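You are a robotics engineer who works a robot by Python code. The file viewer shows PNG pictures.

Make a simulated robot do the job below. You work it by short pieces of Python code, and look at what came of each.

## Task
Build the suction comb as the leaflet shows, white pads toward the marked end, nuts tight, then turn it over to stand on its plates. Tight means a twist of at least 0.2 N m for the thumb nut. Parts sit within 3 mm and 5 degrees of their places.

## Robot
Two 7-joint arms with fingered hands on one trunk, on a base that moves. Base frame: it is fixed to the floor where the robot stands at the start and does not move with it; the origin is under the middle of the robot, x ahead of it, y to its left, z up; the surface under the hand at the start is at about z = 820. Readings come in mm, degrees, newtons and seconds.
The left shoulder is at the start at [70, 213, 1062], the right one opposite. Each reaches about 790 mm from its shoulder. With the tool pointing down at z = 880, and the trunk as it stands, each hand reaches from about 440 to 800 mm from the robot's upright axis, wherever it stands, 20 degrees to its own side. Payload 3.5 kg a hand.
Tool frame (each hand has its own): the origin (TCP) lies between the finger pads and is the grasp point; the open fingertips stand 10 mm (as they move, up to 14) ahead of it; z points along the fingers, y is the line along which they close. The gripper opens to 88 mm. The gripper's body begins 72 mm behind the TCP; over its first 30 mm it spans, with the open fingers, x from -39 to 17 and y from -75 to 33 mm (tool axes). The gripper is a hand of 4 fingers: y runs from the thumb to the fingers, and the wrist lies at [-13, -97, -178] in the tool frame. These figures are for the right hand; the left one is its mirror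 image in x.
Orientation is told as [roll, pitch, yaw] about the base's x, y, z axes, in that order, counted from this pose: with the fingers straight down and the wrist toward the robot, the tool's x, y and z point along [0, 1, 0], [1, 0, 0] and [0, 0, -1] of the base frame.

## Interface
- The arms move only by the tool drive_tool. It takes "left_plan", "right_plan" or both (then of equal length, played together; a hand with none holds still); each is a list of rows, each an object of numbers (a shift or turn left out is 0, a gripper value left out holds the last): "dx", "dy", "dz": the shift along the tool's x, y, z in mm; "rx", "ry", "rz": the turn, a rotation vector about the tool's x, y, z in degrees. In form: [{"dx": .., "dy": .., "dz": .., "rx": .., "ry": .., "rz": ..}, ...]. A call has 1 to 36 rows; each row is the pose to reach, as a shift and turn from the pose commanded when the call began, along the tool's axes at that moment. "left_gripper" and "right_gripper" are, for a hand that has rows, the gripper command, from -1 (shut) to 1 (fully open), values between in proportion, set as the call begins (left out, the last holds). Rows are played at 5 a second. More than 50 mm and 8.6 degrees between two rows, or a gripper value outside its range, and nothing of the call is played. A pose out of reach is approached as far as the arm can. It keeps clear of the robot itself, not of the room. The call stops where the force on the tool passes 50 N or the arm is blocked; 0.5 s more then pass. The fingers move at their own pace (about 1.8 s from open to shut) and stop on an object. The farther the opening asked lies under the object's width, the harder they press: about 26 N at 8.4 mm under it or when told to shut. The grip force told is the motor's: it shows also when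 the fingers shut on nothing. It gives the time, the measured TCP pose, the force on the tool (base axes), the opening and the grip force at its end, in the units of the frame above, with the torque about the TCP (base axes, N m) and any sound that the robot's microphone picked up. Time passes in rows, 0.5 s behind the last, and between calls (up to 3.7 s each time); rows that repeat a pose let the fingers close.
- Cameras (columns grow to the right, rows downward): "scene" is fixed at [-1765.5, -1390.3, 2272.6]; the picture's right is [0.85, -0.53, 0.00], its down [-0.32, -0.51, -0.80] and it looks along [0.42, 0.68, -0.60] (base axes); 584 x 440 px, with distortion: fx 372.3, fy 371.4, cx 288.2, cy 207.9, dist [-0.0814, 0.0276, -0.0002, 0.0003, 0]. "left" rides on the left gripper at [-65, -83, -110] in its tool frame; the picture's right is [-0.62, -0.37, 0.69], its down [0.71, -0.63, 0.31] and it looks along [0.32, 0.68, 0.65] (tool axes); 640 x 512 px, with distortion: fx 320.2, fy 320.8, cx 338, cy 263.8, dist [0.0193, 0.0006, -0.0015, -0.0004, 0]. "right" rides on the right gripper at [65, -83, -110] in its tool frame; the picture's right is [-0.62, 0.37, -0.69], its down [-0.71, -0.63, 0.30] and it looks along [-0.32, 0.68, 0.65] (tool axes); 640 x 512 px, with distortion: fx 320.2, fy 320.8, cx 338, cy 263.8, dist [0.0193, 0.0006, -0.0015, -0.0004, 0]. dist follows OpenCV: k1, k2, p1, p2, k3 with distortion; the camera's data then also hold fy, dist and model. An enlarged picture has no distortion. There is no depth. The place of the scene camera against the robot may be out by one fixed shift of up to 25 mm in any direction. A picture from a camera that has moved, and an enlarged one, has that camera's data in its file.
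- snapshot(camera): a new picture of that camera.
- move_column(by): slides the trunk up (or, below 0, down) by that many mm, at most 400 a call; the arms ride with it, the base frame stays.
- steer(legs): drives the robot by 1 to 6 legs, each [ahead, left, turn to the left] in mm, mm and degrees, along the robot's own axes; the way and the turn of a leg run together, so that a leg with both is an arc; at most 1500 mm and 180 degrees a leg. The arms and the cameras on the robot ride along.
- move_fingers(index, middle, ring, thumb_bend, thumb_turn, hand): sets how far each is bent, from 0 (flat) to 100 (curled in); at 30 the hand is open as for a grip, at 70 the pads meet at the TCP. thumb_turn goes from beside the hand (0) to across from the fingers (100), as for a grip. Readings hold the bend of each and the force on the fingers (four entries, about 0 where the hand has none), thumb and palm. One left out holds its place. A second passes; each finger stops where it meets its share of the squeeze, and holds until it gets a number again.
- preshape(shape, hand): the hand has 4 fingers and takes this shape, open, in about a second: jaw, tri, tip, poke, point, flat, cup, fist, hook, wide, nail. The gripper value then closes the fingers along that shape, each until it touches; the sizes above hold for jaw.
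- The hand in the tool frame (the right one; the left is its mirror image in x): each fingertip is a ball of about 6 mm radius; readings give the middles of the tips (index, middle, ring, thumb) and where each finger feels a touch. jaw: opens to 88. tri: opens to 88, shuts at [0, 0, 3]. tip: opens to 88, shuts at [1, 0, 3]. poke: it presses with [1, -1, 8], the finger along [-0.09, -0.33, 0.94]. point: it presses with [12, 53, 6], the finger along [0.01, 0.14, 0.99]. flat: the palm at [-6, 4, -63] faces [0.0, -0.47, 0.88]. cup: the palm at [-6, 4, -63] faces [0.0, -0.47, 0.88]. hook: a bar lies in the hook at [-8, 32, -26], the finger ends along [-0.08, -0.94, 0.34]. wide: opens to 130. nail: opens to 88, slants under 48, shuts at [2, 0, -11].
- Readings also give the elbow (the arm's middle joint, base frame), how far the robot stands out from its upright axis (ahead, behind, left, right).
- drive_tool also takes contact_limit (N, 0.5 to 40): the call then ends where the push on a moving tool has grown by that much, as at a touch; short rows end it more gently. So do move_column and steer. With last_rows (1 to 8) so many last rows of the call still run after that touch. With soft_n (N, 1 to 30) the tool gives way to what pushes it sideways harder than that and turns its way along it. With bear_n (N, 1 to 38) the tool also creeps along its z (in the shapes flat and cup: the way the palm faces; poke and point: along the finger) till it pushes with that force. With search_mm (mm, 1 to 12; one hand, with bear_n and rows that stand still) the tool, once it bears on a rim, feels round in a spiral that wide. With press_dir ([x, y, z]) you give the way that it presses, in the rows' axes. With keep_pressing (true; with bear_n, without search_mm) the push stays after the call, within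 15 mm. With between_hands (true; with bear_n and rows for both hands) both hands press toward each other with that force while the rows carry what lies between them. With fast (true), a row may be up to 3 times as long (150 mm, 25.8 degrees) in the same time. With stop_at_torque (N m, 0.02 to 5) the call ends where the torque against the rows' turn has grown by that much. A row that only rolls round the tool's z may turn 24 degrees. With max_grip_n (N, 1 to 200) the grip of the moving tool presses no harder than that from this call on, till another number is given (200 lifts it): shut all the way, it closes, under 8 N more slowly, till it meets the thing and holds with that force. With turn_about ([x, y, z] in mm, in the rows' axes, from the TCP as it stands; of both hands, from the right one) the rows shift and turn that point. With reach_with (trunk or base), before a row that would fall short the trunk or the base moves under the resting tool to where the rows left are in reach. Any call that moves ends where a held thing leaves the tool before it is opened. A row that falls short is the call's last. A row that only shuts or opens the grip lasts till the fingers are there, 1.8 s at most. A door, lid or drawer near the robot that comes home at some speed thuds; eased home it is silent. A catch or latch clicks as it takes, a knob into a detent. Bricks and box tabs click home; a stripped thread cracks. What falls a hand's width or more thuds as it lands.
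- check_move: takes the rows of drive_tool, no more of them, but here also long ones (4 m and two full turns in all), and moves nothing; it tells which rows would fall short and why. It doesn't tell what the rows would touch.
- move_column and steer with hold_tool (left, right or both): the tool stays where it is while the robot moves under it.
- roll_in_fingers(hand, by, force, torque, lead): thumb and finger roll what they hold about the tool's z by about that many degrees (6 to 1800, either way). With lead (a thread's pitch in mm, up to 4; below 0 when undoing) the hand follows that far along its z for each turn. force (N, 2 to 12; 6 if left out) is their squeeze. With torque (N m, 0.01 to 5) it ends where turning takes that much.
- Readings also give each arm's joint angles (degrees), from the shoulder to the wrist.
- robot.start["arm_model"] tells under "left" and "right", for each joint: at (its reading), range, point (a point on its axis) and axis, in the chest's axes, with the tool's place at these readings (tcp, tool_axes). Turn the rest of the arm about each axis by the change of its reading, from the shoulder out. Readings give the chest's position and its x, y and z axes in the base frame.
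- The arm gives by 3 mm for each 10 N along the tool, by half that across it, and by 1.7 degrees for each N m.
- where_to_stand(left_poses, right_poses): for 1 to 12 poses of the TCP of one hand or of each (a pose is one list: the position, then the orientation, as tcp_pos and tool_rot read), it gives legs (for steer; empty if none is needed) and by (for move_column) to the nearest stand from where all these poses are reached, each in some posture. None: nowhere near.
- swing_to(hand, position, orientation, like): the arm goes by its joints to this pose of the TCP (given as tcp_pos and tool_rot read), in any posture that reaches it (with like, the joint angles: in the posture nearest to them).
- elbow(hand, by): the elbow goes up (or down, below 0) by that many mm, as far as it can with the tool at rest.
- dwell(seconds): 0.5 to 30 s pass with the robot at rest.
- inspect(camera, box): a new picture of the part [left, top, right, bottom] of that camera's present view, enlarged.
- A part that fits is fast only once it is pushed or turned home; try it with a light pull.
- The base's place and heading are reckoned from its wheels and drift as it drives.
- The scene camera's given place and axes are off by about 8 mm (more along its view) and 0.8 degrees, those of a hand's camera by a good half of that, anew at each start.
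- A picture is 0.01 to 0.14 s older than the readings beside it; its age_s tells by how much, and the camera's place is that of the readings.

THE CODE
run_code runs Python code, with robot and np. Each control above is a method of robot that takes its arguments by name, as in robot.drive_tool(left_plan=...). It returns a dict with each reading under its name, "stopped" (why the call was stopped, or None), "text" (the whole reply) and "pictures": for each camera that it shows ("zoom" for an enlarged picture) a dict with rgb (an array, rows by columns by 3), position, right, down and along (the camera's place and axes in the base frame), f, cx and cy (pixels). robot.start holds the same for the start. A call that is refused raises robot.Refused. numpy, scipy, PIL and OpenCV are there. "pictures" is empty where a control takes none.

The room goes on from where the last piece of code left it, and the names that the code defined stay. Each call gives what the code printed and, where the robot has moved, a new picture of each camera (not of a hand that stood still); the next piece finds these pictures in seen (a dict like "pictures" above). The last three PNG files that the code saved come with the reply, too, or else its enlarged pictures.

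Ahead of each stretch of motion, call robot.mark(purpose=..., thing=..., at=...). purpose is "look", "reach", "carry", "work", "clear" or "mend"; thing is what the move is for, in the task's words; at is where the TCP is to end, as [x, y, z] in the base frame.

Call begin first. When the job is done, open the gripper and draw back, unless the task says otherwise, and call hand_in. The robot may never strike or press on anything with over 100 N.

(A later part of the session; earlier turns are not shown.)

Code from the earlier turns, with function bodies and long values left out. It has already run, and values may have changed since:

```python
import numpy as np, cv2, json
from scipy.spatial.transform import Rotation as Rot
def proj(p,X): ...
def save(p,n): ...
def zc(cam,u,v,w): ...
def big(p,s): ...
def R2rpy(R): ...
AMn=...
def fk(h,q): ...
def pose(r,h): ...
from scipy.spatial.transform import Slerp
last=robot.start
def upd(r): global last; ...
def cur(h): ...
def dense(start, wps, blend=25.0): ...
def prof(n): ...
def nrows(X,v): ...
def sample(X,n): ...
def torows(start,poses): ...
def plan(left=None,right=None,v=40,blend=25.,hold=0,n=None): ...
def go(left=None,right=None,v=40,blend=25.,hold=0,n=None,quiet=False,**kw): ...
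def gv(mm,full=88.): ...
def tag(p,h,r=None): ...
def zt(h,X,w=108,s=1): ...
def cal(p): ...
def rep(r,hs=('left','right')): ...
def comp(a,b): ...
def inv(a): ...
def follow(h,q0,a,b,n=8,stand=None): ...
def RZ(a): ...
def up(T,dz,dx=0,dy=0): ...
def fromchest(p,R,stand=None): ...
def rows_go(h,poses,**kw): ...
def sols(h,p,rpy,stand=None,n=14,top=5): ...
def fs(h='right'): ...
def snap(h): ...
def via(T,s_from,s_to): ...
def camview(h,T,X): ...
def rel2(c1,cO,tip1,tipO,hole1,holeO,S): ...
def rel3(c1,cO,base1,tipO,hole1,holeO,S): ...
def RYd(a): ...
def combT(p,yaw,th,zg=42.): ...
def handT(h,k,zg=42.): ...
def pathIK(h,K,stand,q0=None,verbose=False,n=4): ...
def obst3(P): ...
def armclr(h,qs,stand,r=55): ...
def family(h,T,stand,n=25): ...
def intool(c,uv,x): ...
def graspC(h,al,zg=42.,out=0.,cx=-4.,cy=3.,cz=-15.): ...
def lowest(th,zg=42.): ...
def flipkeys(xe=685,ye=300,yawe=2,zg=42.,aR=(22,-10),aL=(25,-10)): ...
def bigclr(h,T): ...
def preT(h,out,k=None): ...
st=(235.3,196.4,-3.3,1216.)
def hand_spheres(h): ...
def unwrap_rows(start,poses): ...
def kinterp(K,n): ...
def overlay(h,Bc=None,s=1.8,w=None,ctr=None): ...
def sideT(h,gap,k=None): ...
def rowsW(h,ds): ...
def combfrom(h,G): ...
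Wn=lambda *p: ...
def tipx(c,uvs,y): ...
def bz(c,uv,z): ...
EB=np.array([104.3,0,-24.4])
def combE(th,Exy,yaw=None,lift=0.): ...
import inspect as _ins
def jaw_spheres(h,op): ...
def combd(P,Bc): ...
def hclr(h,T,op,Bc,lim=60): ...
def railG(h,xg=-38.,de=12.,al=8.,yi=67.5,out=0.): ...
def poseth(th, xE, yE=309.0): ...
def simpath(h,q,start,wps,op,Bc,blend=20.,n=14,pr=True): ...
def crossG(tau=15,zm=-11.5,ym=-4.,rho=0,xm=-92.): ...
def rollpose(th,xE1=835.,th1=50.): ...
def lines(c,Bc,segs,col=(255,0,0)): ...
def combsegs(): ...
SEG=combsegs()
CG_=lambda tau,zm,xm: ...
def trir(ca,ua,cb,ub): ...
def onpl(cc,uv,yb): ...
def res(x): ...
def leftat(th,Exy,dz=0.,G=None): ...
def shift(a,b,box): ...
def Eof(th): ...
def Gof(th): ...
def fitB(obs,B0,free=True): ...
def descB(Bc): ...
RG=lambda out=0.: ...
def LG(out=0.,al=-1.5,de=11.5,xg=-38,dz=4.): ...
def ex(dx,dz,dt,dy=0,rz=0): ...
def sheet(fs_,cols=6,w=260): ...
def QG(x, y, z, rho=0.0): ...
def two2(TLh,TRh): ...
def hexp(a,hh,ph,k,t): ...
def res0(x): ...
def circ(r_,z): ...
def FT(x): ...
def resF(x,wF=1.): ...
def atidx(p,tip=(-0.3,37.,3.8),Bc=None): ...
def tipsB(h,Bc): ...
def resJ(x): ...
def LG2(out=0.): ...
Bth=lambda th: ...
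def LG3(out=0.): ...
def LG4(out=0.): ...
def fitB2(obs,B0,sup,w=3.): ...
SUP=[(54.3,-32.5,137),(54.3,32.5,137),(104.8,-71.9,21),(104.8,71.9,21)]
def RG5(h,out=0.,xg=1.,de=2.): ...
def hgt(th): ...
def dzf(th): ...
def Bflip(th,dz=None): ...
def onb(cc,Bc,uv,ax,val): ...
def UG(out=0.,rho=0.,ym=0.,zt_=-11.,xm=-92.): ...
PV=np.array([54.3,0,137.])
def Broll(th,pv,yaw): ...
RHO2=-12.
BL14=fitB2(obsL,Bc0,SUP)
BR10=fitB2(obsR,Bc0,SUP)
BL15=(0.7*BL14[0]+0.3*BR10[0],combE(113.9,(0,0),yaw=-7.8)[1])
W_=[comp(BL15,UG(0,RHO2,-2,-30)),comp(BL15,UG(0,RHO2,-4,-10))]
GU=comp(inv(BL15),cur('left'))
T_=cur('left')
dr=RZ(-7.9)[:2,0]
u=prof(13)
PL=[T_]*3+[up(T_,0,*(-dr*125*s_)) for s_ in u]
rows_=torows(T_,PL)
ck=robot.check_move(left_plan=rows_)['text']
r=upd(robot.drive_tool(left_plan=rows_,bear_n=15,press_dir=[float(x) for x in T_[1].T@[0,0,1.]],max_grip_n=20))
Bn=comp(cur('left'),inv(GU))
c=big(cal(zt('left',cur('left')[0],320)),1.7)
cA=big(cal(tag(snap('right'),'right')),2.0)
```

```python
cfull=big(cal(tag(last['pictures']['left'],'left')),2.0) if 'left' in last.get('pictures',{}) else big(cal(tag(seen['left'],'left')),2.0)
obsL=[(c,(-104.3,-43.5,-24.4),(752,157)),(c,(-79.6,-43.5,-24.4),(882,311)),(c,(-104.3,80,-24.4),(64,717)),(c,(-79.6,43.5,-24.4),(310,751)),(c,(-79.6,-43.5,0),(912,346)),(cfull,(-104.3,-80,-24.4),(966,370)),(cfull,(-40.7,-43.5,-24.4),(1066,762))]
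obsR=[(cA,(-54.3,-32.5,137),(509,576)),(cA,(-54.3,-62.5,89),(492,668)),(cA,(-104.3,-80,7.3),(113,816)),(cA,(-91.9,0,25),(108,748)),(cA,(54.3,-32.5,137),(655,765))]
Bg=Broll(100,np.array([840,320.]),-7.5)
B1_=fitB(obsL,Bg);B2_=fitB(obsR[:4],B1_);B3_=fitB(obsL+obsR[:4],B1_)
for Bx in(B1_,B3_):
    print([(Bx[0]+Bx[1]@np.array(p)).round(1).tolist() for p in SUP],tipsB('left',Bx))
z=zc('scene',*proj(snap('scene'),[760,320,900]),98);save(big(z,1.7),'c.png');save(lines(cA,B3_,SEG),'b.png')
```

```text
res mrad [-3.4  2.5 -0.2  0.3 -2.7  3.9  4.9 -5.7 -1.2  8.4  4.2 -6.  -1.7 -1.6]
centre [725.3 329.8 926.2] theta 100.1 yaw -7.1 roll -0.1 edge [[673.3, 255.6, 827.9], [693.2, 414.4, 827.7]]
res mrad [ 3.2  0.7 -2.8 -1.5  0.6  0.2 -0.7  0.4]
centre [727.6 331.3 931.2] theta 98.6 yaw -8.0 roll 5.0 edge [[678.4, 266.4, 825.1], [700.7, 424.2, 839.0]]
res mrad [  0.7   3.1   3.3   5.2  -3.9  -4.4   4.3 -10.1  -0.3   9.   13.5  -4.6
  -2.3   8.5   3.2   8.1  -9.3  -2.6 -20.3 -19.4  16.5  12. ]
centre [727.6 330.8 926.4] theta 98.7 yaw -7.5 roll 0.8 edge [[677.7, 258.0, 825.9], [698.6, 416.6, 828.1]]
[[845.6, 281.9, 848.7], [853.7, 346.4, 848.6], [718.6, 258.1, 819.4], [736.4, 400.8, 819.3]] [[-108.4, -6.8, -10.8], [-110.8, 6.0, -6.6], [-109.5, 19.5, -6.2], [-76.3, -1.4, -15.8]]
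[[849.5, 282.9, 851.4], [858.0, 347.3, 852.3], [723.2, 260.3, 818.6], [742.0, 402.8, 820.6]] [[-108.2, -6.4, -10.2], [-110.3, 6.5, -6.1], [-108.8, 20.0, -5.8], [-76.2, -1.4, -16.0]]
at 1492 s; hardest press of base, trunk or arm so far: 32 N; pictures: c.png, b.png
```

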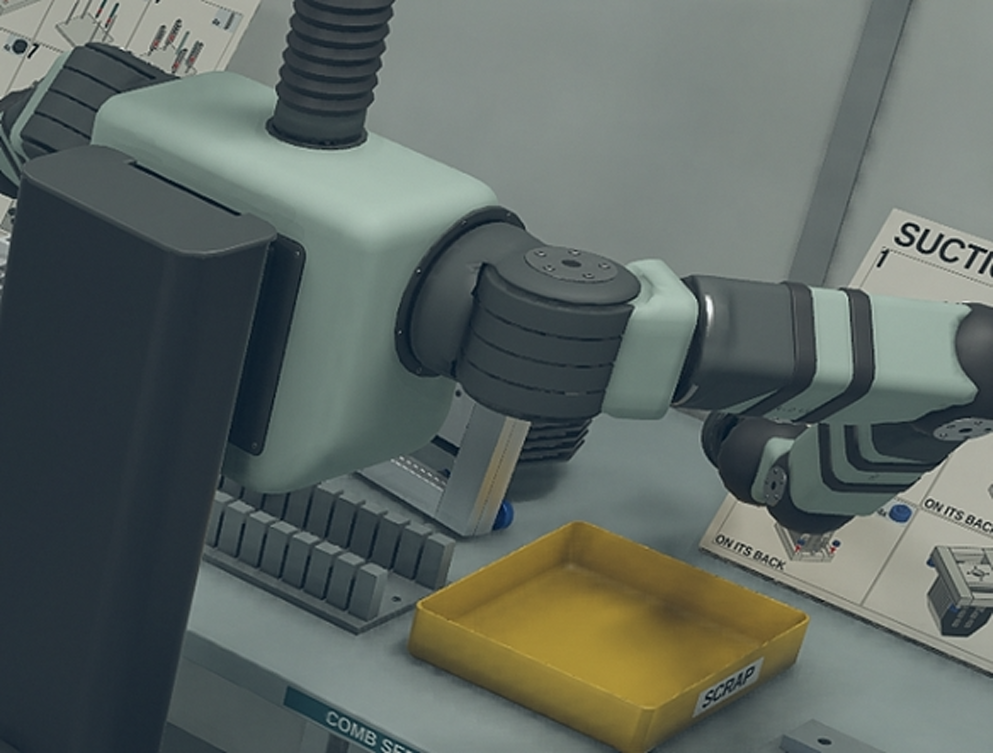

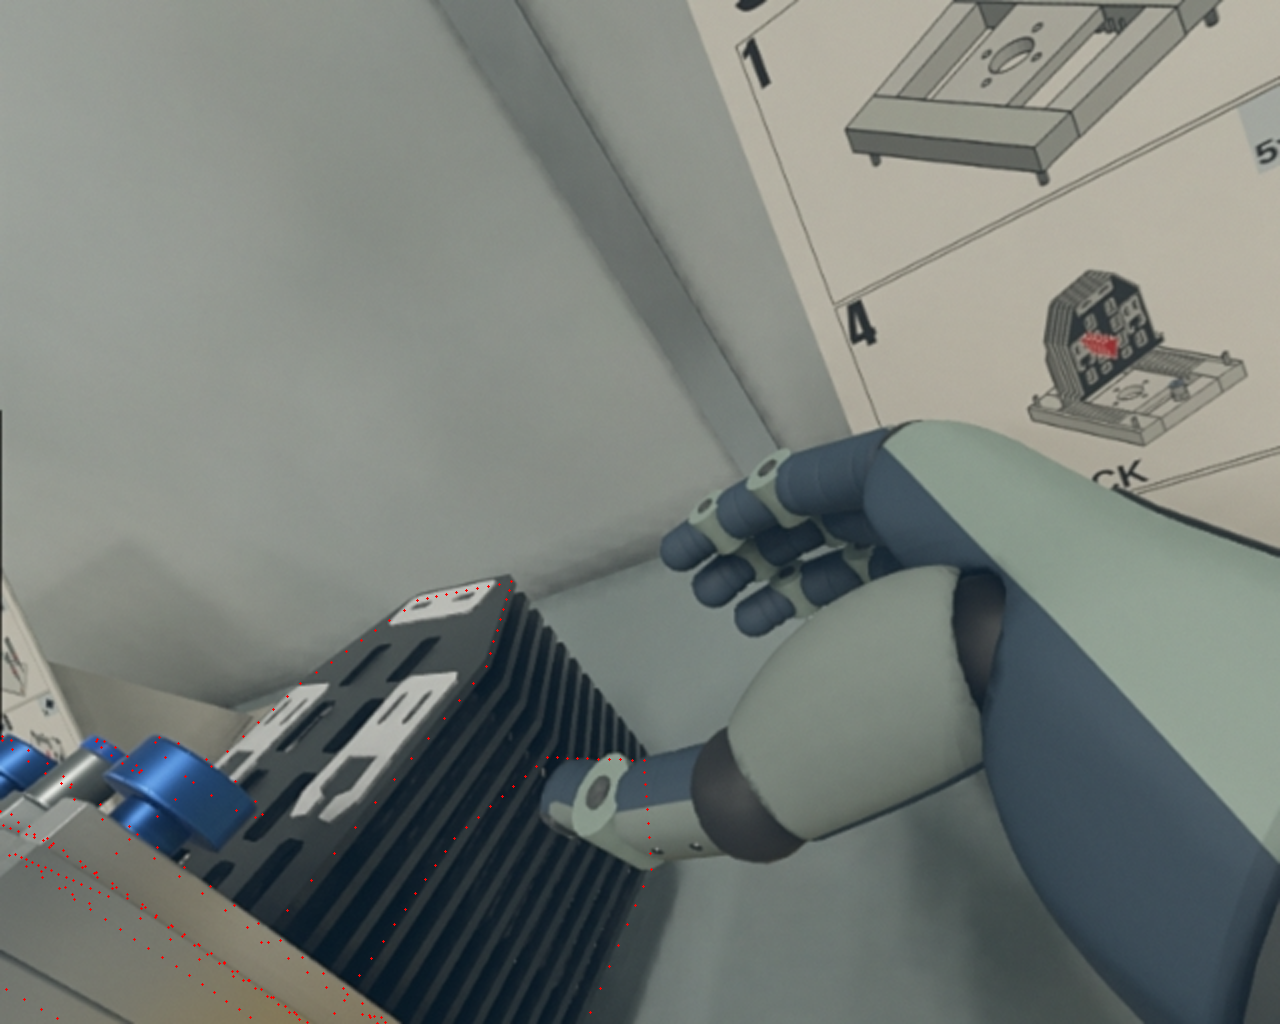

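```python
T_=cur('left');tg=np.array([777.,319.9]);u=prof(8)
PL=[(np.r_[T_[0][:2]+(tg-T_[0][:2])*s_,T_[0][2]-7*s_**2],T_[1]) for s_ in u];PL+=[PL[-1]]*2
r=upd(robot.drive_tool(left_plan=torows(T_,PL),bear_n=2,press_dir=[float(x) for x in T_[1].T@[0,0,1.]]));rep(r,['left']);fs('left')
Bn=comp(cur('left'),inv(GU));descB(Bn)
c=big(cal(tag(snap('left'),'left')),2.0);save(lines(c,Bn,SEG),'a.png')
cA=big(cal(tag(snap('right'),'right')),2.0);save(lines(cA,Bn,SEG),'b.png')
def FG(tau=11.,rho=0.,ym=0.,zf=-17.,out=0.,dx=0.):
    t=np.radians(tau);z=np.array([np.sin(t),0,np.cos(t)]);y=np.array([np.cos(t),0,-np.sin(t)]);R=np.c_[np.cross(y,z),y,z]@RYd(rho)
    return (np.array([92+dx,ym,zf+18.5*np.sin(t)])-R@[0,0,2.9+out],R)
pv1=(Bn[0]+Bn[1]@PV)[:2];print(pv1)
for rho in(-6,6):
    g=FG(11,rho,4);print('rho',rho,[(g[0]+g[1]@np.array(t)).round(1).tolist() for t in((-5.2,18.5,3.5),(9,18.5,3),(22.6,18.5,.2),(0,-18.5,2.2))])
    T0=comp(Broll(113.8,pv1,-7.6),g);print(T0[0].round(),R2rpy(T0[1]).round())
    for q in sols('left',T0[0],R2rpy(T0[1]),st,n=10,top=2):
        prev=T0;print(' branch',q.round())
        for d,th,ta in((15,120,11),(30,128,11),(30,140,11),(30,155,9),(30,168,4),(30,180,-1)):
            Bk=Broll(th,pv1-dr*d,-7.6);T=comp(Bk,FG(ta,rho,4));q,t_,m_,e_=follow('left',q,prev,T,4,st);prev=T
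            print('   ',d,th,T[0].round(),q.round().astype(int),round(m_),round(e_,1),fromchest(fk('left',q)[2][3],np.eye(3),st)[0].round(),armclr('left',[q],st))
```

```text
t 1494.7 stopped: None 
  left [774.2, 320.4, 1025.1] [-12.3, -66.1, -7.7] F [-0.2, -0.4, -19.0] T [-0.01, 0.03, -0.02] op 14.3 gf 19.8 q [60, 51, 64, 117, -79, 22, -136]
  >> ['hardest press of base, trunk or arm so far: 32 N']
  t 1494.7 [70.0, 69.0, 68.0, 59.0, 100.0] [[-4.7, 8.2, 1.8], [9.2, 10.0, 1.8], [23.0, 9.3, -1.5], [1.9, -24.9, 3.1]] 14.3 19.8 [5.5, 0.4, 0.4, 0.0, 24.0, 0.0]
centre [748.8 327.6 934.9] theta 114.0 yaw -7.6 roll -0.2 edge [[674.0, 256.5, 849.8], [695.1, 415.1, 849.2]]
[850.88 313.7 ]
rho -6 [[110.2, 9.2, -16.9], [110.4, -4.9, -16.0], [110.1, -18.8, -17.3], [73.7, 3.9, -10.6]]
[697. 338. 848.] [ -6.  55. 172.]
    8 [ 117.  -12.    8.  117.   10.   18. -164.] [ 580.  324. 1321.]
    3 [ 85.  32.  68. 113.  68.  32. 169.] [ 584.  524. 1185.]
 branch [ 117.  -12.    8.  117.   10.   18. -164.]
    15 120 [686. 339. 864.] [ 121   -8   12  118   12    8 -168] 4 0.0 [ 576.  343. 1343.] {}
    30 128 [679. 340. 885.] [ 126   -8   10  117    9   -6 -169] 3 0.0 [ 563.  342. 1366.] {}
    30 140 [696. 338. 914.] [ 129  -14    2  106   -5  -31 -167] 3 0.0 [ 550.  316. 1373.] {}
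    30 155 [724. 335. 944.] [ 121  -20  -17   84  -37  -56 -150] 3 0.0 [ 562.  295. 1339.] {}
    30 168 [753. 331. 964.] [ 109   -9  -13   54  -61  -80 -124] 3 0.0 [ 597.  347. 1286.] {}
    30 180 [784. 326. 977.] [  98   -4    6   30  -32 -107 -142] 8 0.0 [ 608.  366. 1229.] {}
 branch [ 85.  32.  68. 113.  68.  32. 169.]
    15 120 [686. 339. 864.] [ 86  33  72 113  75  23 170] 2 0.0 [ 584.  525. 1192.] {}
    30 128 [679. 340. 885.] [ 95  30  68 112  74   8 170] 2 0.0 [ 589.  515. 1230.] {}
    30 140 [696. 338. 914.] [109  21  54 100  66 -19 164] 2 0.0 [ 593.  472. 1292.] {}
    30 155 [724. 335. 944.] [112   7  41  77  67 -48 149] 11 0.0 [ 596.  403. 1309.] {}
    30 168 [753. 331. 964.] [109 -11  15  54  62 -80 137] 12 0.0 [ 592.  325. 1284.] {}
    30 180 [784. 326. 977.] [  97  -15   -8   29   33 -108  154] 7 0.0 [ 597.  314. 1226.] {}
rho 6 [[110.4, 9.1, -15.9], [110.0, -5.0, -17.8], [109.2, -18.2, -22.0], [73.7, 4.1, -10.6]]
[698. 339. 848.] [  6.  55. 172.]
    22 [ 92.  40.  57. 116.  48.  26. 150.] [ 566.  561. 1211.]
    21 [ 74.  45.  82. 115.  63.  31. 144.] [ 543.  582. 1152.]
 branch [ 92.  40.  57. 116.  48.  26. 150.]
    15 120 [687. 340. 864.] [ 91  41  65 117  59  19 153] 19 0.0 [ 563.  566. 1211.] {}
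    30 128 [679. 341. 885.] [100  38  61 115  60   4 156] 16 0.0 [ 570.  553. 1247.] {}
    30 140 [696. 339. 914.] [108  30  56 102  61 -19 152] 17 0.0 [ 581.  517. 1284.] {}
    30 155 [724. 335. 944.] [112  15  44  79  63 -48 142] 21 0.0 [ 594.  446. 1307.] {}
    30 168 [753. 331. 964.] [110  -2  22  56  60 -78 132] 21 0.0 [ 599.  365. 1291.] {}
    30 180 [784. 327. 977.] [ 100   -9    1   32   33 -106  148] 9 0.0 [ 603.  340. 1237.] {}
 branch [ 74.  45.  82. 115.  63.  31. 144.]
    15 120 [687. 340. 864.] [ 91  42  66 117  60  19 152] 20 0.0 [ 563.  567. 1209.] {}
    30 128 [679. 341. 885.] [100  38  61 115  60   4 156] 16 0.0 [ 570.  553. 1247.] {}
    30 140 [696. 339. 914.] [108  30  56 102  61 -19 152] 17 0.0 [ 581.  517. 1284.] {}
    30 155 [724. 335. 944.] [112  15  44  79  63 -48 142] 21 0.0 [ 594.  446. 1307.] {}
    30 168 [753. 331. 964.] [110  -2  22  56  60 -78 132] 21 0.0 [ 599.  365. 1291.] {}
    30 180 [784. 327. 977.] [ 100   -9    1   32   33 -106  148] 9 0.0 [ 603.  340. 1237.] {}
at 1495 s; hardest press of base, trunk or arm so far: 32 N; pictures: scene, left, a.png, b.png
```

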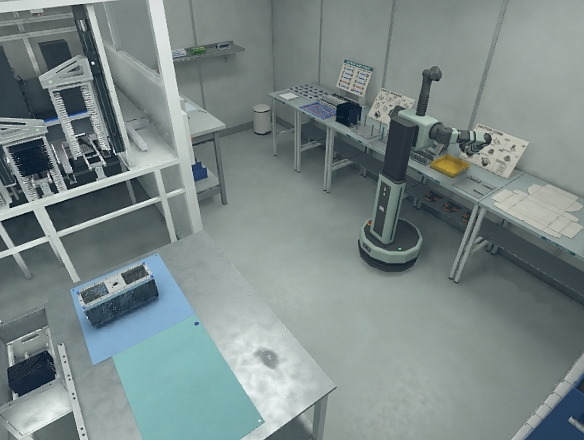

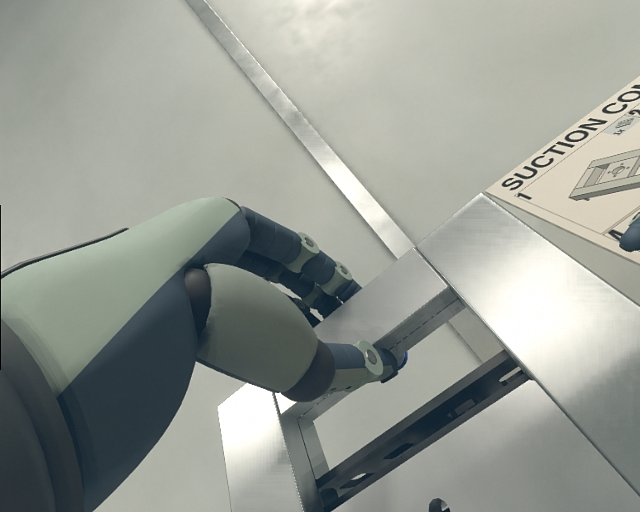

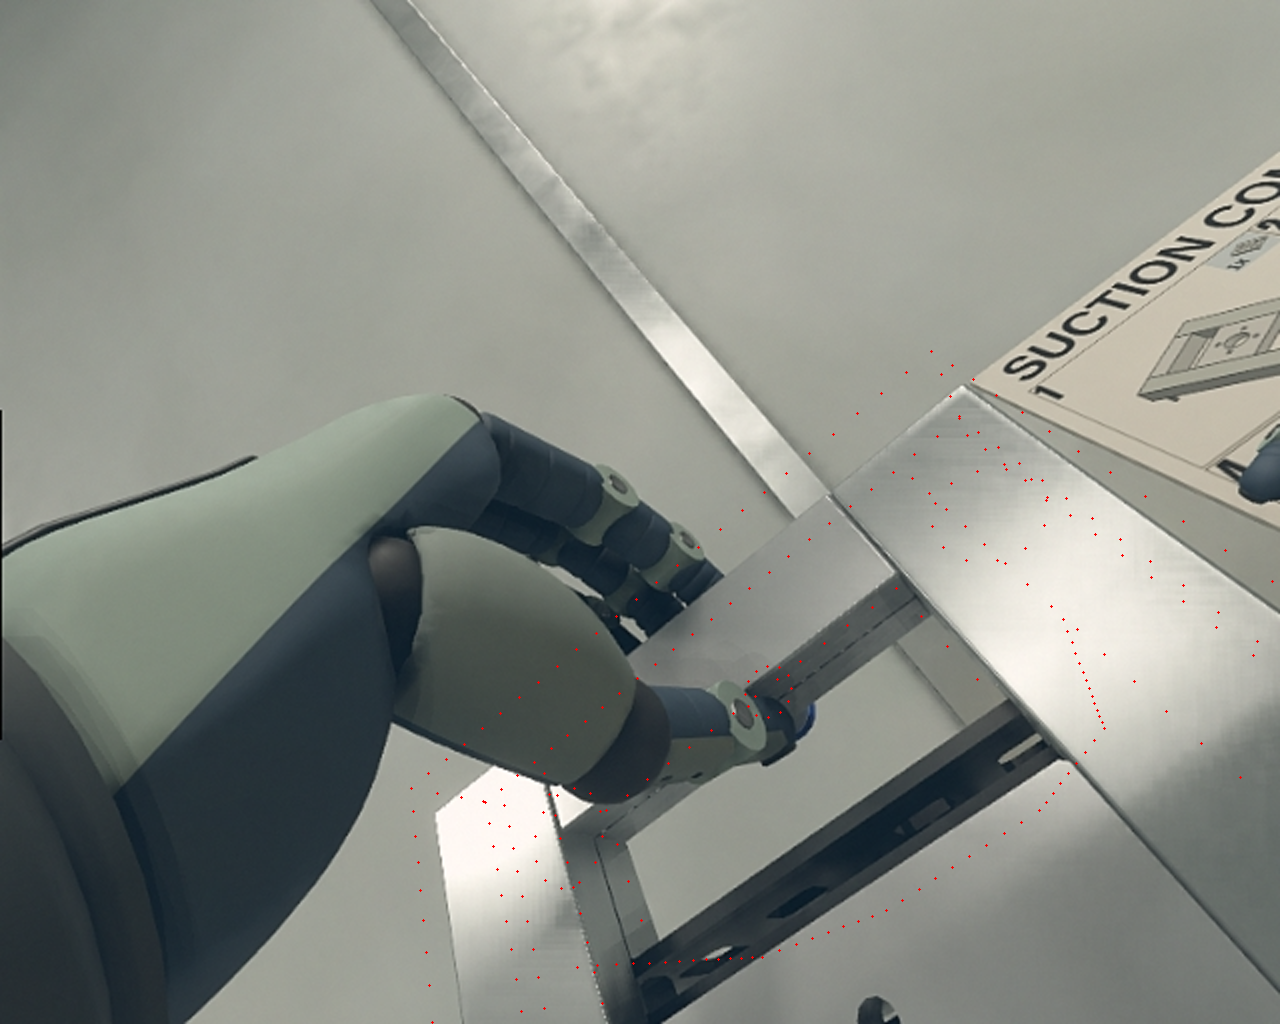

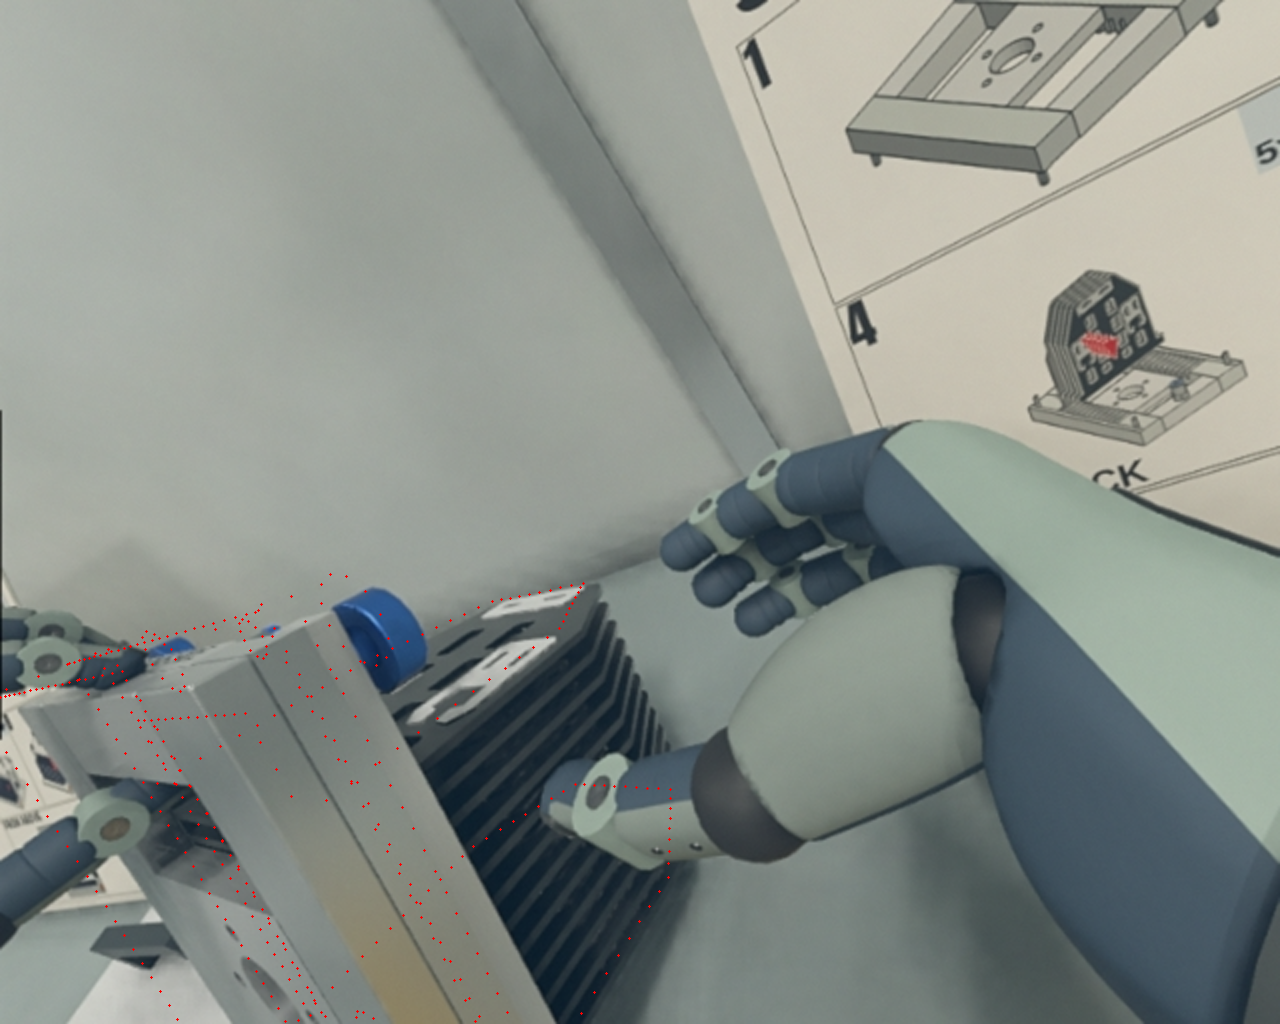

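```python
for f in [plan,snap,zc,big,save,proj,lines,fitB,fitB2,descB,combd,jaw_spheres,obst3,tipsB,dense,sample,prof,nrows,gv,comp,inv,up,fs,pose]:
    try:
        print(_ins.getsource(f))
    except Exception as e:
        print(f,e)
rep(last)
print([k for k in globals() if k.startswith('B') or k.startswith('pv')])
```

```text
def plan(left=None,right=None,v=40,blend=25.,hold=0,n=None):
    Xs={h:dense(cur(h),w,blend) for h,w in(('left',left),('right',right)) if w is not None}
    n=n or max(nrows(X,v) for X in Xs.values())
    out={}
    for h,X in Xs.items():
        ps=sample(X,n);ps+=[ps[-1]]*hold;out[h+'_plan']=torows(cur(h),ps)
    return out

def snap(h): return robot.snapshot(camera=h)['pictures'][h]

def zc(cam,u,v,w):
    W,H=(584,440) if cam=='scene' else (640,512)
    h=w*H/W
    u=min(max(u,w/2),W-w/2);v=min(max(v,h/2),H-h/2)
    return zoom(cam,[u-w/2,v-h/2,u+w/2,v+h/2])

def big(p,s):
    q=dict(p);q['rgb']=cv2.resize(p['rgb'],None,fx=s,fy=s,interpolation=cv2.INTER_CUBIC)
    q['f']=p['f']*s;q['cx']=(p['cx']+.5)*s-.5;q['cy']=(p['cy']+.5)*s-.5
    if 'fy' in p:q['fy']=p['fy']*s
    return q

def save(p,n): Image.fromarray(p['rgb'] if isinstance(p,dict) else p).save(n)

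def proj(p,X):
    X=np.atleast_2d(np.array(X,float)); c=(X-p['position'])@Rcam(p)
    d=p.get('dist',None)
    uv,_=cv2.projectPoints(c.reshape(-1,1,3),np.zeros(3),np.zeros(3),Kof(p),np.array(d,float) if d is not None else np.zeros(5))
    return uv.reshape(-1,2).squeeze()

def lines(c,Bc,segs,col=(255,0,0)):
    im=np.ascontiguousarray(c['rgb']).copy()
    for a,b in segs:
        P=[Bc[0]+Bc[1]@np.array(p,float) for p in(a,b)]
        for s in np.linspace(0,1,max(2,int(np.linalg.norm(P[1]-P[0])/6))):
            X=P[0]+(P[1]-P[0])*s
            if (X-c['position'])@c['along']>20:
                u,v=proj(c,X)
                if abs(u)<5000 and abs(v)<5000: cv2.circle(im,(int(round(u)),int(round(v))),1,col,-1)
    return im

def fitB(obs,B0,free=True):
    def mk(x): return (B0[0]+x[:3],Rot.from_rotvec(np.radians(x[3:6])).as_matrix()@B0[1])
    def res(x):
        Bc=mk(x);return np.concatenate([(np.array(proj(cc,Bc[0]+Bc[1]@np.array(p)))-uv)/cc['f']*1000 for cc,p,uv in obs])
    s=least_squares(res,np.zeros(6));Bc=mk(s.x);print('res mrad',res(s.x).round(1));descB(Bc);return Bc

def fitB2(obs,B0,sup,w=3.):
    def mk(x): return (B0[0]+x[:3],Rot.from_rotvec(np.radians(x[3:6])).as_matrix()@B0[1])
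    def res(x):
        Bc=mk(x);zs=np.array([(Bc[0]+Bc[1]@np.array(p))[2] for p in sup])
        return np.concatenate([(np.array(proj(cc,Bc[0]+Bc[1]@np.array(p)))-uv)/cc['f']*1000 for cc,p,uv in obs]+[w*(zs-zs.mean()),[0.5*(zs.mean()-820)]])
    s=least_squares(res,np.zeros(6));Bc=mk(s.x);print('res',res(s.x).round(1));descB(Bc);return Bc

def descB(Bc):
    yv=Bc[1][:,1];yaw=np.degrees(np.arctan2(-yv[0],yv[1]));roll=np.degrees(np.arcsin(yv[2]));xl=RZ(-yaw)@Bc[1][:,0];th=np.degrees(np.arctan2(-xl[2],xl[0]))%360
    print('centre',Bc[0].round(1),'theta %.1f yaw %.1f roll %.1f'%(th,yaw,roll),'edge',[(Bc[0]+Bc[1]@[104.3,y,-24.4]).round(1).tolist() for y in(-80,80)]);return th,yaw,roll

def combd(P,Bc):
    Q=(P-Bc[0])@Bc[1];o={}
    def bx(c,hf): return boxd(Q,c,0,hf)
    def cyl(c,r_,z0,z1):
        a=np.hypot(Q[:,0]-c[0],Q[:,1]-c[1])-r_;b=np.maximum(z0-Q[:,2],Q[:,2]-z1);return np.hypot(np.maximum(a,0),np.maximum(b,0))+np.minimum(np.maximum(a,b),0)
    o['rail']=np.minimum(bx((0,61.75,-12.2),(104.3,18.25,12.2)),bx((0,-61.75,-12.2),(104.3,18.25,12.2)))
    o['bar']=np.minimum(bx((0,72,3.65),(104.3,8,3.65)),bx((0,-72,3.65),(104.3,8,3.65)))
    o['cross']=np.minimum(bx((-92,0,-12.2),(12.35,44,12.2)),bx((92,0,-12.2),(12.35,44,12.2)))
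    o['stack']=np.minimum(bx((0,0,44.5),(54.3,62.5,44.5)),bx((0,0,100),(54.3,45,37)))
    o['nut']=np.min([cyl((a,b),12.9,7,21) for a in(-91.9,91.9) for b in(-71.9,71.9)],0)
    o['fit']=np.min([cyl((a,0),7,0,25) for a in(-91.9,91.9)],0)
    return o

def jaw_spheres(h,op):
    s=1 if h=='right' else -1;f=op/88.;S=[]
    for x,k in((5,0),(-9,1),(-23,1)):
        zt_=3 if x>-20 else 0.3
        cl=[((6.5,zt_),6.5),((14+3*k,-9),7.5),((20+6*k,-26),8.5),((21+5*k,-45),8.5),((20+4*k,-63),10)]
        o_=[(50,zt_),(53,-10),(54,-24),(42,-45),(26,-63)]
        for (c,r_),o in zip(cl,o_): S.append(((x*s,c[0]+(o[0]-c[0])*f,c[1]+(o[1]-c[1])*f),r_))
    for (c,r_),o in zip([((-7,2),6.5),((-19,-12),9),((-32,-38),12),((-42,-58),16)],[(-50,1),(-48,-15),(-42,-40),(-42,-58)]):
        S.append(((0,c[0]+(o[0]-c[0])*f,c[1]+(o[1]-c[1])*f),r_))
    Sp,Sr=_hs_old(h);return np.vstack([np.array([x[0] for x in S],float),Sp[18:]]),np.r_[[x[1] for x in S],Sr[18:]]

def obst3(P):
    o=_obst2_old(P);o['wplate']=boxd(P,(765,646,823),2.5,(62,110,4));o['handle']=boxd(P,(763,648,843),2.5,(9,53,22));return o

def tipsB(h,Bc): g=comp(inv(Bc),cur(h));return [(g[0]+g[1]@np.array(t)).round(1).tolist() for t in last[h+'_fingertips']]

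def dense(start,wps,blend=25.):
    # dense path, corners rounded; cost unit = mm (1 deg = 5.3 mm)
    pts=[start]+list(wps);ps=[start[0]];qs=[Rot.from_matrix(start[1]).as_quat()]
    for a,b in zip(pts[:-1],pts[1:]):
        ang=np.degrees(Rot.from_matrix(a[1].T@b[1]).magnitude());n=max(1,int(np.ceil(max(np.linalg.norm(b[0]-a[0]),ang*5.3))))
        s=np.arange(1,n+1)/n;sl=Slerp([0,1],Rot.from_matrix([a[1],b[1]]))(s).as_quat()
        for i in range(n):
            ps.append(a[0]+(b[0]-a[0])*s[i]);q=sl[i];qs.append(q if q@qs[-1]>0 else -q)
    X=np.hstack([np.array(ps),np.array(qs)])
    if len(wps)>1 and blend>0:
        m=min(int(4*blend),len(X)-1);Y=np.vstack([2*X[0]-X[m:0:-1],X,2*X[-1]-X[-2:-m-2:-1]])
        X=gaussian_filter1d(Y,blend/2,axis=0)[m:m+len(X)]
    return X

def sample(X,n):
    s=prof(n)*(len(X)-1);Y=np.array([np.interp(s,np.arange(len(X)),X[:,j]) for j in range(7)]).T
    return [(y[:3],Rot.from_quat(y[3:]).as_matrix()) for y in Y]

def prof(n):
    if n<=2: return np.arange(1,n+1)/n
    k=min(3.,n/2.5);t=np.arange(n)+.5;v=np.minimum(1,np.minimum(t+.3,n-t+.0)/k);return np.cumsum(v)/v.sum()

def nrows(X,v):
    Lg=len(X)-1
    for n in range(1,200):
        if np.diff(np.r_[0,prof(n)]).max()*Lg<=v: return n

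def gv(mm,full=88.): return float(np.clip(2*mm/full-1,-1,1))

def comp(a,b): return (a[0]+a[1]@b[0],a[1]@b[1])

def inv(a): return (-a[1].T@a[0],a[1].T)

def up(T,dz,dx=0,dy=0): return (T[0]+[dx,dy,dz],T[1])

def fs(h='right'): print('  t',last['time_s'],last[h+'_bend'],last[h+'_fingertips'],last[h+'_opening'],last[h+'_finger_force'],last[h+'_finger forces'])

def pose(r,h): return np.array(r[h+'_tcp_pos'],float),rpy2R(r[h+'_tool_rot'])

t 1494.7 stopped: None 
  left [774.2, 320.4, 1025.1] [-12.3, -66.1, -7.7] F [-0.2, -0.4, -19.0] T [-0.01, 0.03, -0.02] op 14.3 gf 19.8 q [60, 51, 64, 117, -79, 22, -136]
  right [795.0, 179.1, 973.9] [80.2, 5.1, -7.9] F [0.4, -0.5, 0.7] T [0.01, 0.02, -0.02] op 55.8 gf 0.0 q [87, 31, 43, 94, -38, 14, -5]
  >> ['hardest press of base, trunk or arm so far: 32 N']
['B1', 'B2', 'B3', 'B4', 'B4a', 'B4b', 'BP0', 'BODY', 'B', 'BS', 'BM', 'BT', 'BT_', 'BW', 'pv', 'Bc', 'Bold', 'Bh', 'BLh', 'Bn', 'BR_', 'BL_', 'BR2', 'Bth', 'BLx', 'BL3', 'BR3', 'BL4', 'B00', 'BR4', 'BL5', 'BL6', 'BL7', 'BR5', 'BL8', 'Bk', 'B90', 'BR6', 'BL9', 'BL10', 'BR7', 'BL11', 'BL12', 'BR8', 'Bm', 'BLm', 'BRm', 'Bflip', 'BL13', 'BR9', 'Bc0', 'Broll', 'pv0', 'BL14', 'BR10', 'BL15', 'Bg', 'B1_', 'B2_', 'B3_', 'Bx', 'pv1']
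at 1495 s; hardest press of base, trunk or arm so far: 32 N; pictures: none, as the robot has not moved
```

```python
cs=snap('scene');cl=snap('left');cr=snap('right')
Bnow=comp(cur('left'),inv(GU));descB(Bnow)
Brest=Broll(113.8,pv1,-7.6);descB(Brest)
save(big(cr,1.5),'r.png');save(big(cl,1.5),'l.png')
u,v=proj(cs,[751,327,924]);z=zc('scene',u,v,100);save(z,'s.png')
print(pv1,SUP,EB)
```

```text
centre [748.8 327.6 934.9] theta 114.0 yaw -7.6 roll -0.2 edge [[674.0, 256.5, 849.8], [695.1, 415.1, 849.2]]
centre [748.3 327.4 925. ] theta 113.8 yaw -7.6 roll 0.0 edge [[673.9, 256.6, 839.4], [695.1, 415.2, 839.4]]
[850.88 313.7 ] [(54.3, -32.5, 137), (54.3, 32.5, 137), (104.8, -71.9, 21), (104.8, 71.9, 21)] [104.3   0.  -24.4]
at 1495 s; hardest press of base, trunk or arm so far: 32 N; pictures: r.png, l.png, s.png
```

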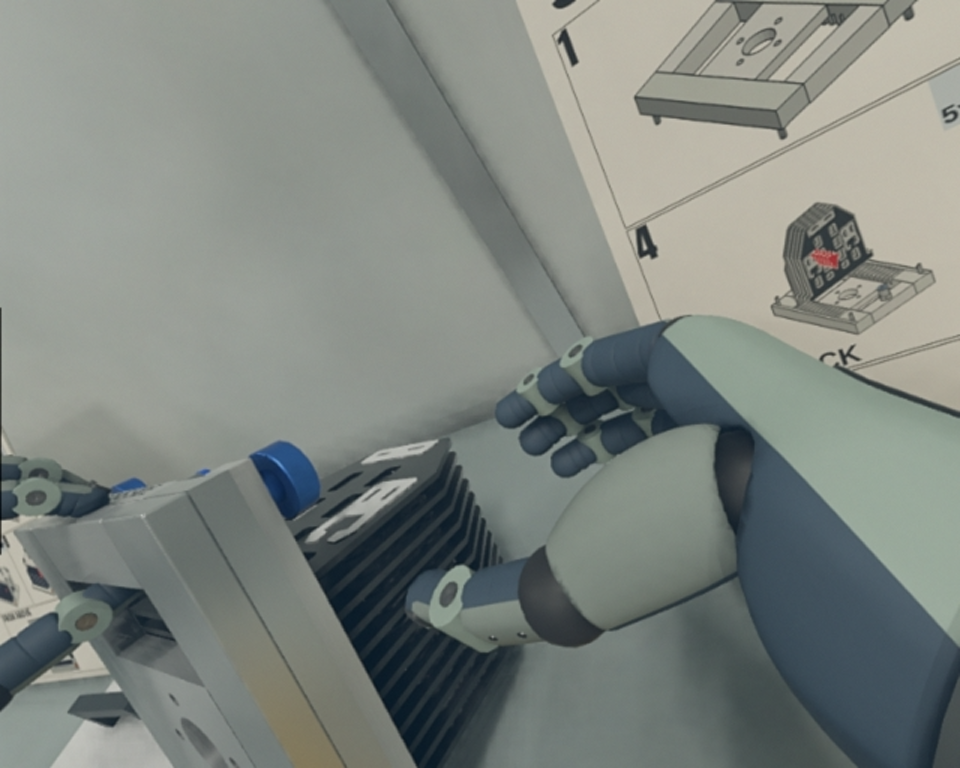

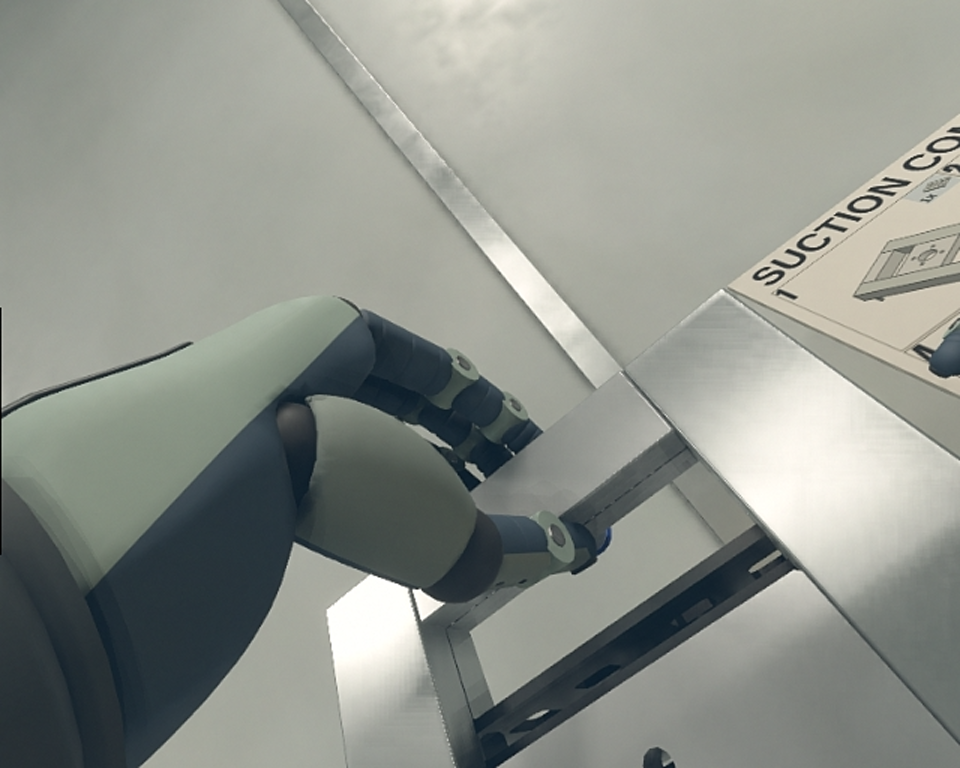

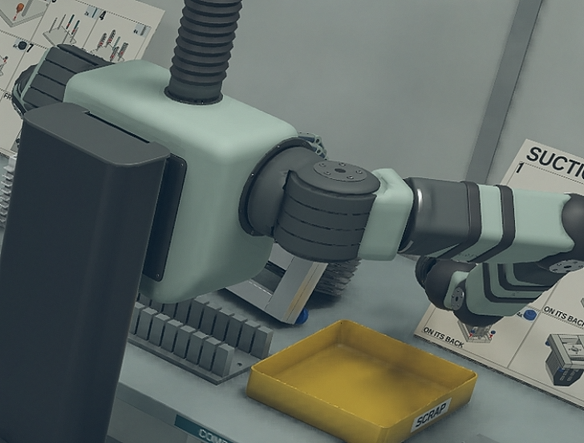

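```python
print(AMn['left']['rg'])
print(robot.start['arm_model']['left'])
G=FG(11,6,4,-17)
T0=comp(Brest,G);print(T0[0].round(1),R2rpy(T0[1]).round(1))
S=sols('left',T0[0],R2rpy(T0[1]),n=40,top=10)
```

```text
[[ -66.  170.]
 [ -23.  147.]
 [-147.  147.]
 [   2.  144.]
 [ -84.   84.]
 [-115.  115.]
 [-172.  172.]]
{'at': [169.91, -7.81, -41.69, 116.02, -37.24, -23.07, -10.46], 'range': [[-66.0, 170.0], [-23.0, 147.0], [-147.0, 147.0], [2.0, 144.0], [-84.0, 84.0], [-115.0, 115.0], [-172.0, 172.0]], 'point': [[67.2, 144.7, 0.4], [67.2, 212.1, 0.5], [82.3, 200.1, 86.9], [139.4, 190.9, 287.3], [286.3, 340.2, 209.4], [348.8, 345.4, 173.3], [382.1, 345.4, 129.6]], 'axis': [[0.0, -1.0, -0.0007], [-0.985, -0.0001, 0.1726], [-0.171, 0.1366, -0.9758], [-0.6376, 0.7397, 0.2153], [0.4832, 0.1663, 0.8596], [0.1446, -0.9835, 0.109], [-0.6051, -0.0007, 0.7961]], 'slides': [False, False, False, False, False, False, False], 'tcp': [446.4, 332.9, -4.1], 'tool_axes': [[-0.0001, 1.0, 0.0008], [1.0, 0.0001, 0.0042], [0.0042, 0.0008, -1.0]]}
[697.6 338.5 847.9] [  6.   55.2 172.4]
    26 [ 82.  44.  71. 116.  57.  29. 146.] [ 554.  575. 1177.]
    18 [100.  35.  46. 117.  40.  24. 154.] [ 577.  541. 1240.]
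at 1495 s; hardest press of base, trunk or arm so far: 32 N; pictures: none, as the robot has not moved
```

```python
def outz(T,d): return (T[0]-T[1][:,2]*d,T[1])
P0=comp(Brest,GU);P1=outz(P0,48);G=FG(11,6,4,-17);P4=comp(Brest,G);P3=outz(P4,48)
q0=np.array(last['left_joint angles'])
q1,_,m_,e_=follow('left',q0,cur('left'),P1,4,st);print(q1.round(),m_,e_)
q3,_,m_,e_=follow('left',np.array([82,44,71,116,57,29,146.]),P4,P3,4,st);print(q3.round(),m_,e_)
for s in np.linspace(0,1,13):
    q=q1+(q3-q1)*s;t,R,_,_=fk('left',q);T=fromchest(t,R,st)
    print(round(s,2),T[0].round(),R2rpy(T[1]).round(),Rot.from_matrix(P1[1].T@T[1]).as_rotvec(degrees=True).round(),hclr('left',T,36,Brest,45))
print(Rot.from_matrix(P1[1].T@P3[1]).as_rotvec(degrees=True))
```

```text
[  33.   59.   93.  127.  -66.   13. -144.] 15.339986216219714 7.773473328086941e-11
[ 91.  46.  64. 128.  58.  30. 156.] 16.140534106911034 6.596905534046878e-10
0.0 [ 732.  336. 1034.] [-12. -66.  -8.] [ 0. -0.  0.] {'rail': (29.6, 10), 'cross': (26.3, 10)}
0.08 [ 719.  279. 1031.] [-46. -54.   8.] [  6. -20. -13.] {'rail': (20.5, 10), 'cross': (16.2, 10)}
0.17 [ 699.  233. 1027.] [-63. -38.   9.] [ 16. -36. -26.] {'rail': (17.4, 10), 'bar': (41.8, 10), 'cross': (28.2, 12)}
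0.25 [ 678.  199. 1020.] [-73. -19.   6.] [ 28. -48. -41.] {'rail': (28.2, 12)}
0.33 [ 659.  174. 1011.] [-81.   1.   1.] [ 42. -55. -56.] {}
0.42 [643. 160. 997.] [-86.  21.  -2.] [ 55. -56. -74.] {}
0.5 [633. 155. 977.] [-90.  40.  -2.] [ 65. -51. -92.] {}
0.58 [627. 160. 954.] [-89.  59.   4.] [  71.  -41. -111.] {'tray': (36.2, 12)}
0.67 [627. 176. 928.] [-70.  75.  31.] [  70.  -27. -130.] {'tray': (20.5, 11), 'rackbase': (18.2, 12)}
0.75 [630. 204. 903.] [ -5.  77. 107.] [  61.  -11. -148.] {'tray': (21.3, 10), 'table': (42.8, 12), 'rackbase': (-2.3, 12)}
0.83 [638. 244. 883.] [ 15.  67. 142.] [  44.    3. -163.] {'rail': (36.6, 0), 'table': (30.5, 7), 'rackbase': (-6.3, 12)}
0.92 [648. 293. 873.] [ 13.  59. 159.] [  20.   13. -174.] {'rail': (30.5, 15), 'cross': (33.3, 0), 'table': (23.4, 0), 'rackbase': (-4.0, 13)}
1.0 [659. 349. 875.] [  6.  55. 172.] [ 10. -17. 177.] {'rail': (40.8, 15), 'cross': (32.3, 15), 'table': (26.7, 0), 'rackbase': (6.4, 13)}
[  9.78 -16.94 176.92]
at 1495 s; hardest press of base, trunk or arm so far: 32 N; pictures: none, as the robot has not moved
```

```python
def qpose(q): t,R,_,_=fk('left',q);return fromchest(t,R,st)
PA=up(outz(P4,34),22);PB=outz(P4,26)
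def mkpath(alpha,bul=35):
    W=[P1]
    w=Rot.from_matrix(P1[1].T@PA[1]).as_rotvec(degrees=True);n=np.linalg.norm(w);w=w*(n-360)/n
    for s in (0.2,0.4,0.6,0.8):
        Rc=P1[1]@Rot.from_rotvec(w*s,degrees=True).as_matrix();Tj=qpose(q1+(q3-q1)*s)
        R=Slerp([0,1],Rot.from_matrix([Rc,Tj[1]]))(alpha).as_matrix()
        pc=P1[0]+(PA[0]-P1[0])*s+np.array([-bul,0,bul*.5])*np.sin(np.pi*s)
        p=pc.copy();p[1]=pc[1]+(Tj[0][1]-pc[1])*alpha
        W.append((p,R))
    return W+[PA,PB]
for al in (0.,0.3,0.5):
    print('alpha',al);W=mkpath(al);qq=simpath('left',q0,P0,W,36,Brest,blend=20,n=14)
```

```text
alpha 0.0
   [ 728.  336. 1032.] [-22. -65.   3.] [  29   57   96  127  -69   14 -145] 14 0.0 {'teal': 69}
   [ 715.  337. 1024.] [-43. -58.  29.] [  13   47  111  130  -72   15 -148] 12 0.0 {}
   [ 702.  338. 1017.] [-55. -48.  45.] [   3   35  121  132  -73   14 -152] 11 0.0 {}
   [ 692.  338. 1009.] [-61. -37.  56.] [  -4   22  128  133  -74   14 -154] 10 0.0 {'table': 61}
   [ 682.  339. 1000.] [-64. -24.  64.] [  -9   10  133  134  -75   14 -155] 9 0.0 {'table': 59}
   [674. 340. 991.] [-65. -12.  71.] [ -12   -2  136  135  -76   14 -155] 8 0.0 {}
   [669. 341. 980.] [-64.  -0.  78.] [ -12  -12  140  135  -80   16 -154] 4 0.0 {}
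   [664. 341. 969.] [-62.  12.  85.] [ -12  -21  144  135  -82   18 -153] 2 1.7 {}
   [662. 342. 956.] [-58.  24.  93.] [ -14  -21  145  135  -82   22 -141] 2 18.4 {}
   [662. 343. 942.] [-52.  35. 103.] [ -17  -21  145  134  -82   25 -128] 2 34.5 {}
   [662. 344. 929.] [-42.  45. 116.] [ -18  -21  145  134  -82   30 -115] 2 48.0 {}
   [665. 344. 914.] [-28.  52. 134.] [ -19  -21  145  133  -82   35 -102] 2 59.2 {}
   [669. 345. 899.] [ -7.  56. 157.] [-20 -21 145 132 -82  41 -88] 2 68.0 {}
   [677. 344. 863.] [  6.  55. 172.] [-18 -21 145 126 -82  43 -76] 2 78.1 {}
left len 1042 {'rail': (18.4, 10, 0.02), 'bar': (41.7, 10, 0.0), 'cross': (4.7, 15, 0.0), 'stack': (11.5, 15, 0.0), 'nut': (42.3, 10, 0.0), 'fit': (13.7, 15, 0.0), 'rackbase': (13.4, 14, 1.0), 'table': (14.2, 0, 1.0)}
alpha 0.3
   [ 727.  331. 1031.] [-24. -64.   3.] [  32   57   94  128  -68   15 -142] 14 0.0 {}
   [ 715.  317. 1024.] [-45. -55.  23.] [  21   51  104  130  -69   18 -139] 14 0.0 {'teal': 64}
   [ 702.  304. 1017.] [-57. -43.  34.] [  13   45  110  133  -69   21 -135] 11 0.0 {}
   [ 692.  297. 1009.] [-63. -29.  41.] [   6   36  117  136  -71   27 -135] 8 0.0 {}
   [ 683.  292. 1000.] [-65. -15.  46.] [   0   26  124  138  -72   33 -136] 6 0.0 {'table': 66}
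   [674. 287. 992.] [-66.  -1.  51.] [  -6   14  130  140  -73   39 -140] 4 0.0 {'table': 54}
   [669. 287. 982.] [-65.  11.  57.] [  -9   -3  139  141  -77   42 -150] 3 0.0 {'table': 64}
   [665. 287. 971.] [-62.  24.  65.] [ -10  -18  145  141  -82   44 -159] 2 2.9 {}
   [662. 290. 960.] [-57.  35.  75.] [ -13  -21  145  139  -82   42 -148] 2 17.9 {}
   [662. 298. 946.] [-49.  45.  90.] [ -15  -21  145  137  -82   42 -134] 2 32.5 {}
   [662. 306. 933.] [-36.  52. 109.] [ -17  -21  145  135  -82   42 -120] 2 47.6 {}
   [665. 320. 917.] [-21.  56. 132.] [ -18  -21  145  134  -82   43 -105] 2 58.3 {}
   [668. 336. 900.] [ -4.  57. 157.] [-19 -21 145 132 -82  44 -89] 2 67.0 {}
   [677. 344. 863.] [  6.  55. 172.] [-18 -21 145 126 -82  43 -76] 2 78.1 {}
left len 1081 {'rail': (18.4, 10, 0.02), 'bar': (41.7, 10, 0.0), 'cross': (4.7, 15, 0.0), 'stack': (11.5, 15, 0.0), 'nut': (42.3, 10, 0.0), 'fit': (13.7, 15, 0.0), 'rackbase': (13.4, 14, 1.0), 'table': (14.2, 0, 1.0)}
alpha 0.5
   [ 727.  327. 1031.] [-25. -63.   3.] [  33   58   92  128  -68   16 -140] 15 0.0 {}
   [ 715.  305. 1024.] [-46. -53.  19.] [  28   54   98  130  -66   20 -131] 14 0.0 {'teal': 66}
   [ 702.  283. 1017.] [-59. -40.  27.] [  24   51  100  132  -65   23 -122] 12 0.0 {'teal': 62}
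   [ 692.  270. 1009.] [-64. -26.  31.] [  21   47  103  134  -65   31 -115] 10 0.0 {'teal': 58}
   [ 683.  261. 1001.] [-68. -11.  34.] [  18   43  106  137  -66   41 -108] 7 0.0 {'teal': 59}
   [674. 251. 993.] [-70.   4.  36.] [ 17  41 108 139 -66  50 -99] 5 0.0 {'teal': 61}
   [670. 251. 983.] [-69.  18.  43.] [   8   28  121  140  -71   61 -109] 4 0.0 {}
   [665. 252. 972.] [-65.  32.  51.] [  -5   -7  145  140  -82   66 -149] 2 2.4 {'table': 55}
   [662. 254. 961.] [-59.  45.  62.] [ 30  40 104 140 -59  87 -51] 2 9.5 {'teal': 44}
   [662. 267. 947.] [-48.  53.  81.] [ 27  37 110 138 -62  97 -46] 5 0.0 {'teal': 48}
   [662. 280. 934.] [-30.  58. 106.] [ 24  33 118 135 -65 106 -42] 7 0.0 {'teal': 57}
   [665. 302. 918.] [-14.  59. 133.] [ 20  31 125 132 -66 110 -36] 5 0.0 {'teal': 65}
   [668. 328. 901.] [ -1.  58. 158.] [ 17  30 131 129 -68 112 -29] 3 0.0 {'rackbase': 69}
   [677. 344. 863.] [  6.  55. 172.] [ 10  23 140 121 -70 108 -32] 5 0.0 {'rackbase': 54}
left len 1147 {'rail': (18.4, 10, 0.02), 'bar': (41.7, 10, 0.0), 'cross': (4.7, 15, 0.0), 'stack': (11.5, 15, 0.0), 'nut': (42.3, 10, 0.0), 'fit': (13.7, 15, 0.0), 'rackbase': (13.4, 14, 1.0), 'table': (14.2, 0, 1.0)}
at 1495 s; hardest press of base, trunk or arm so far: 32 N; pictures: none, as the robot has not moved
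```

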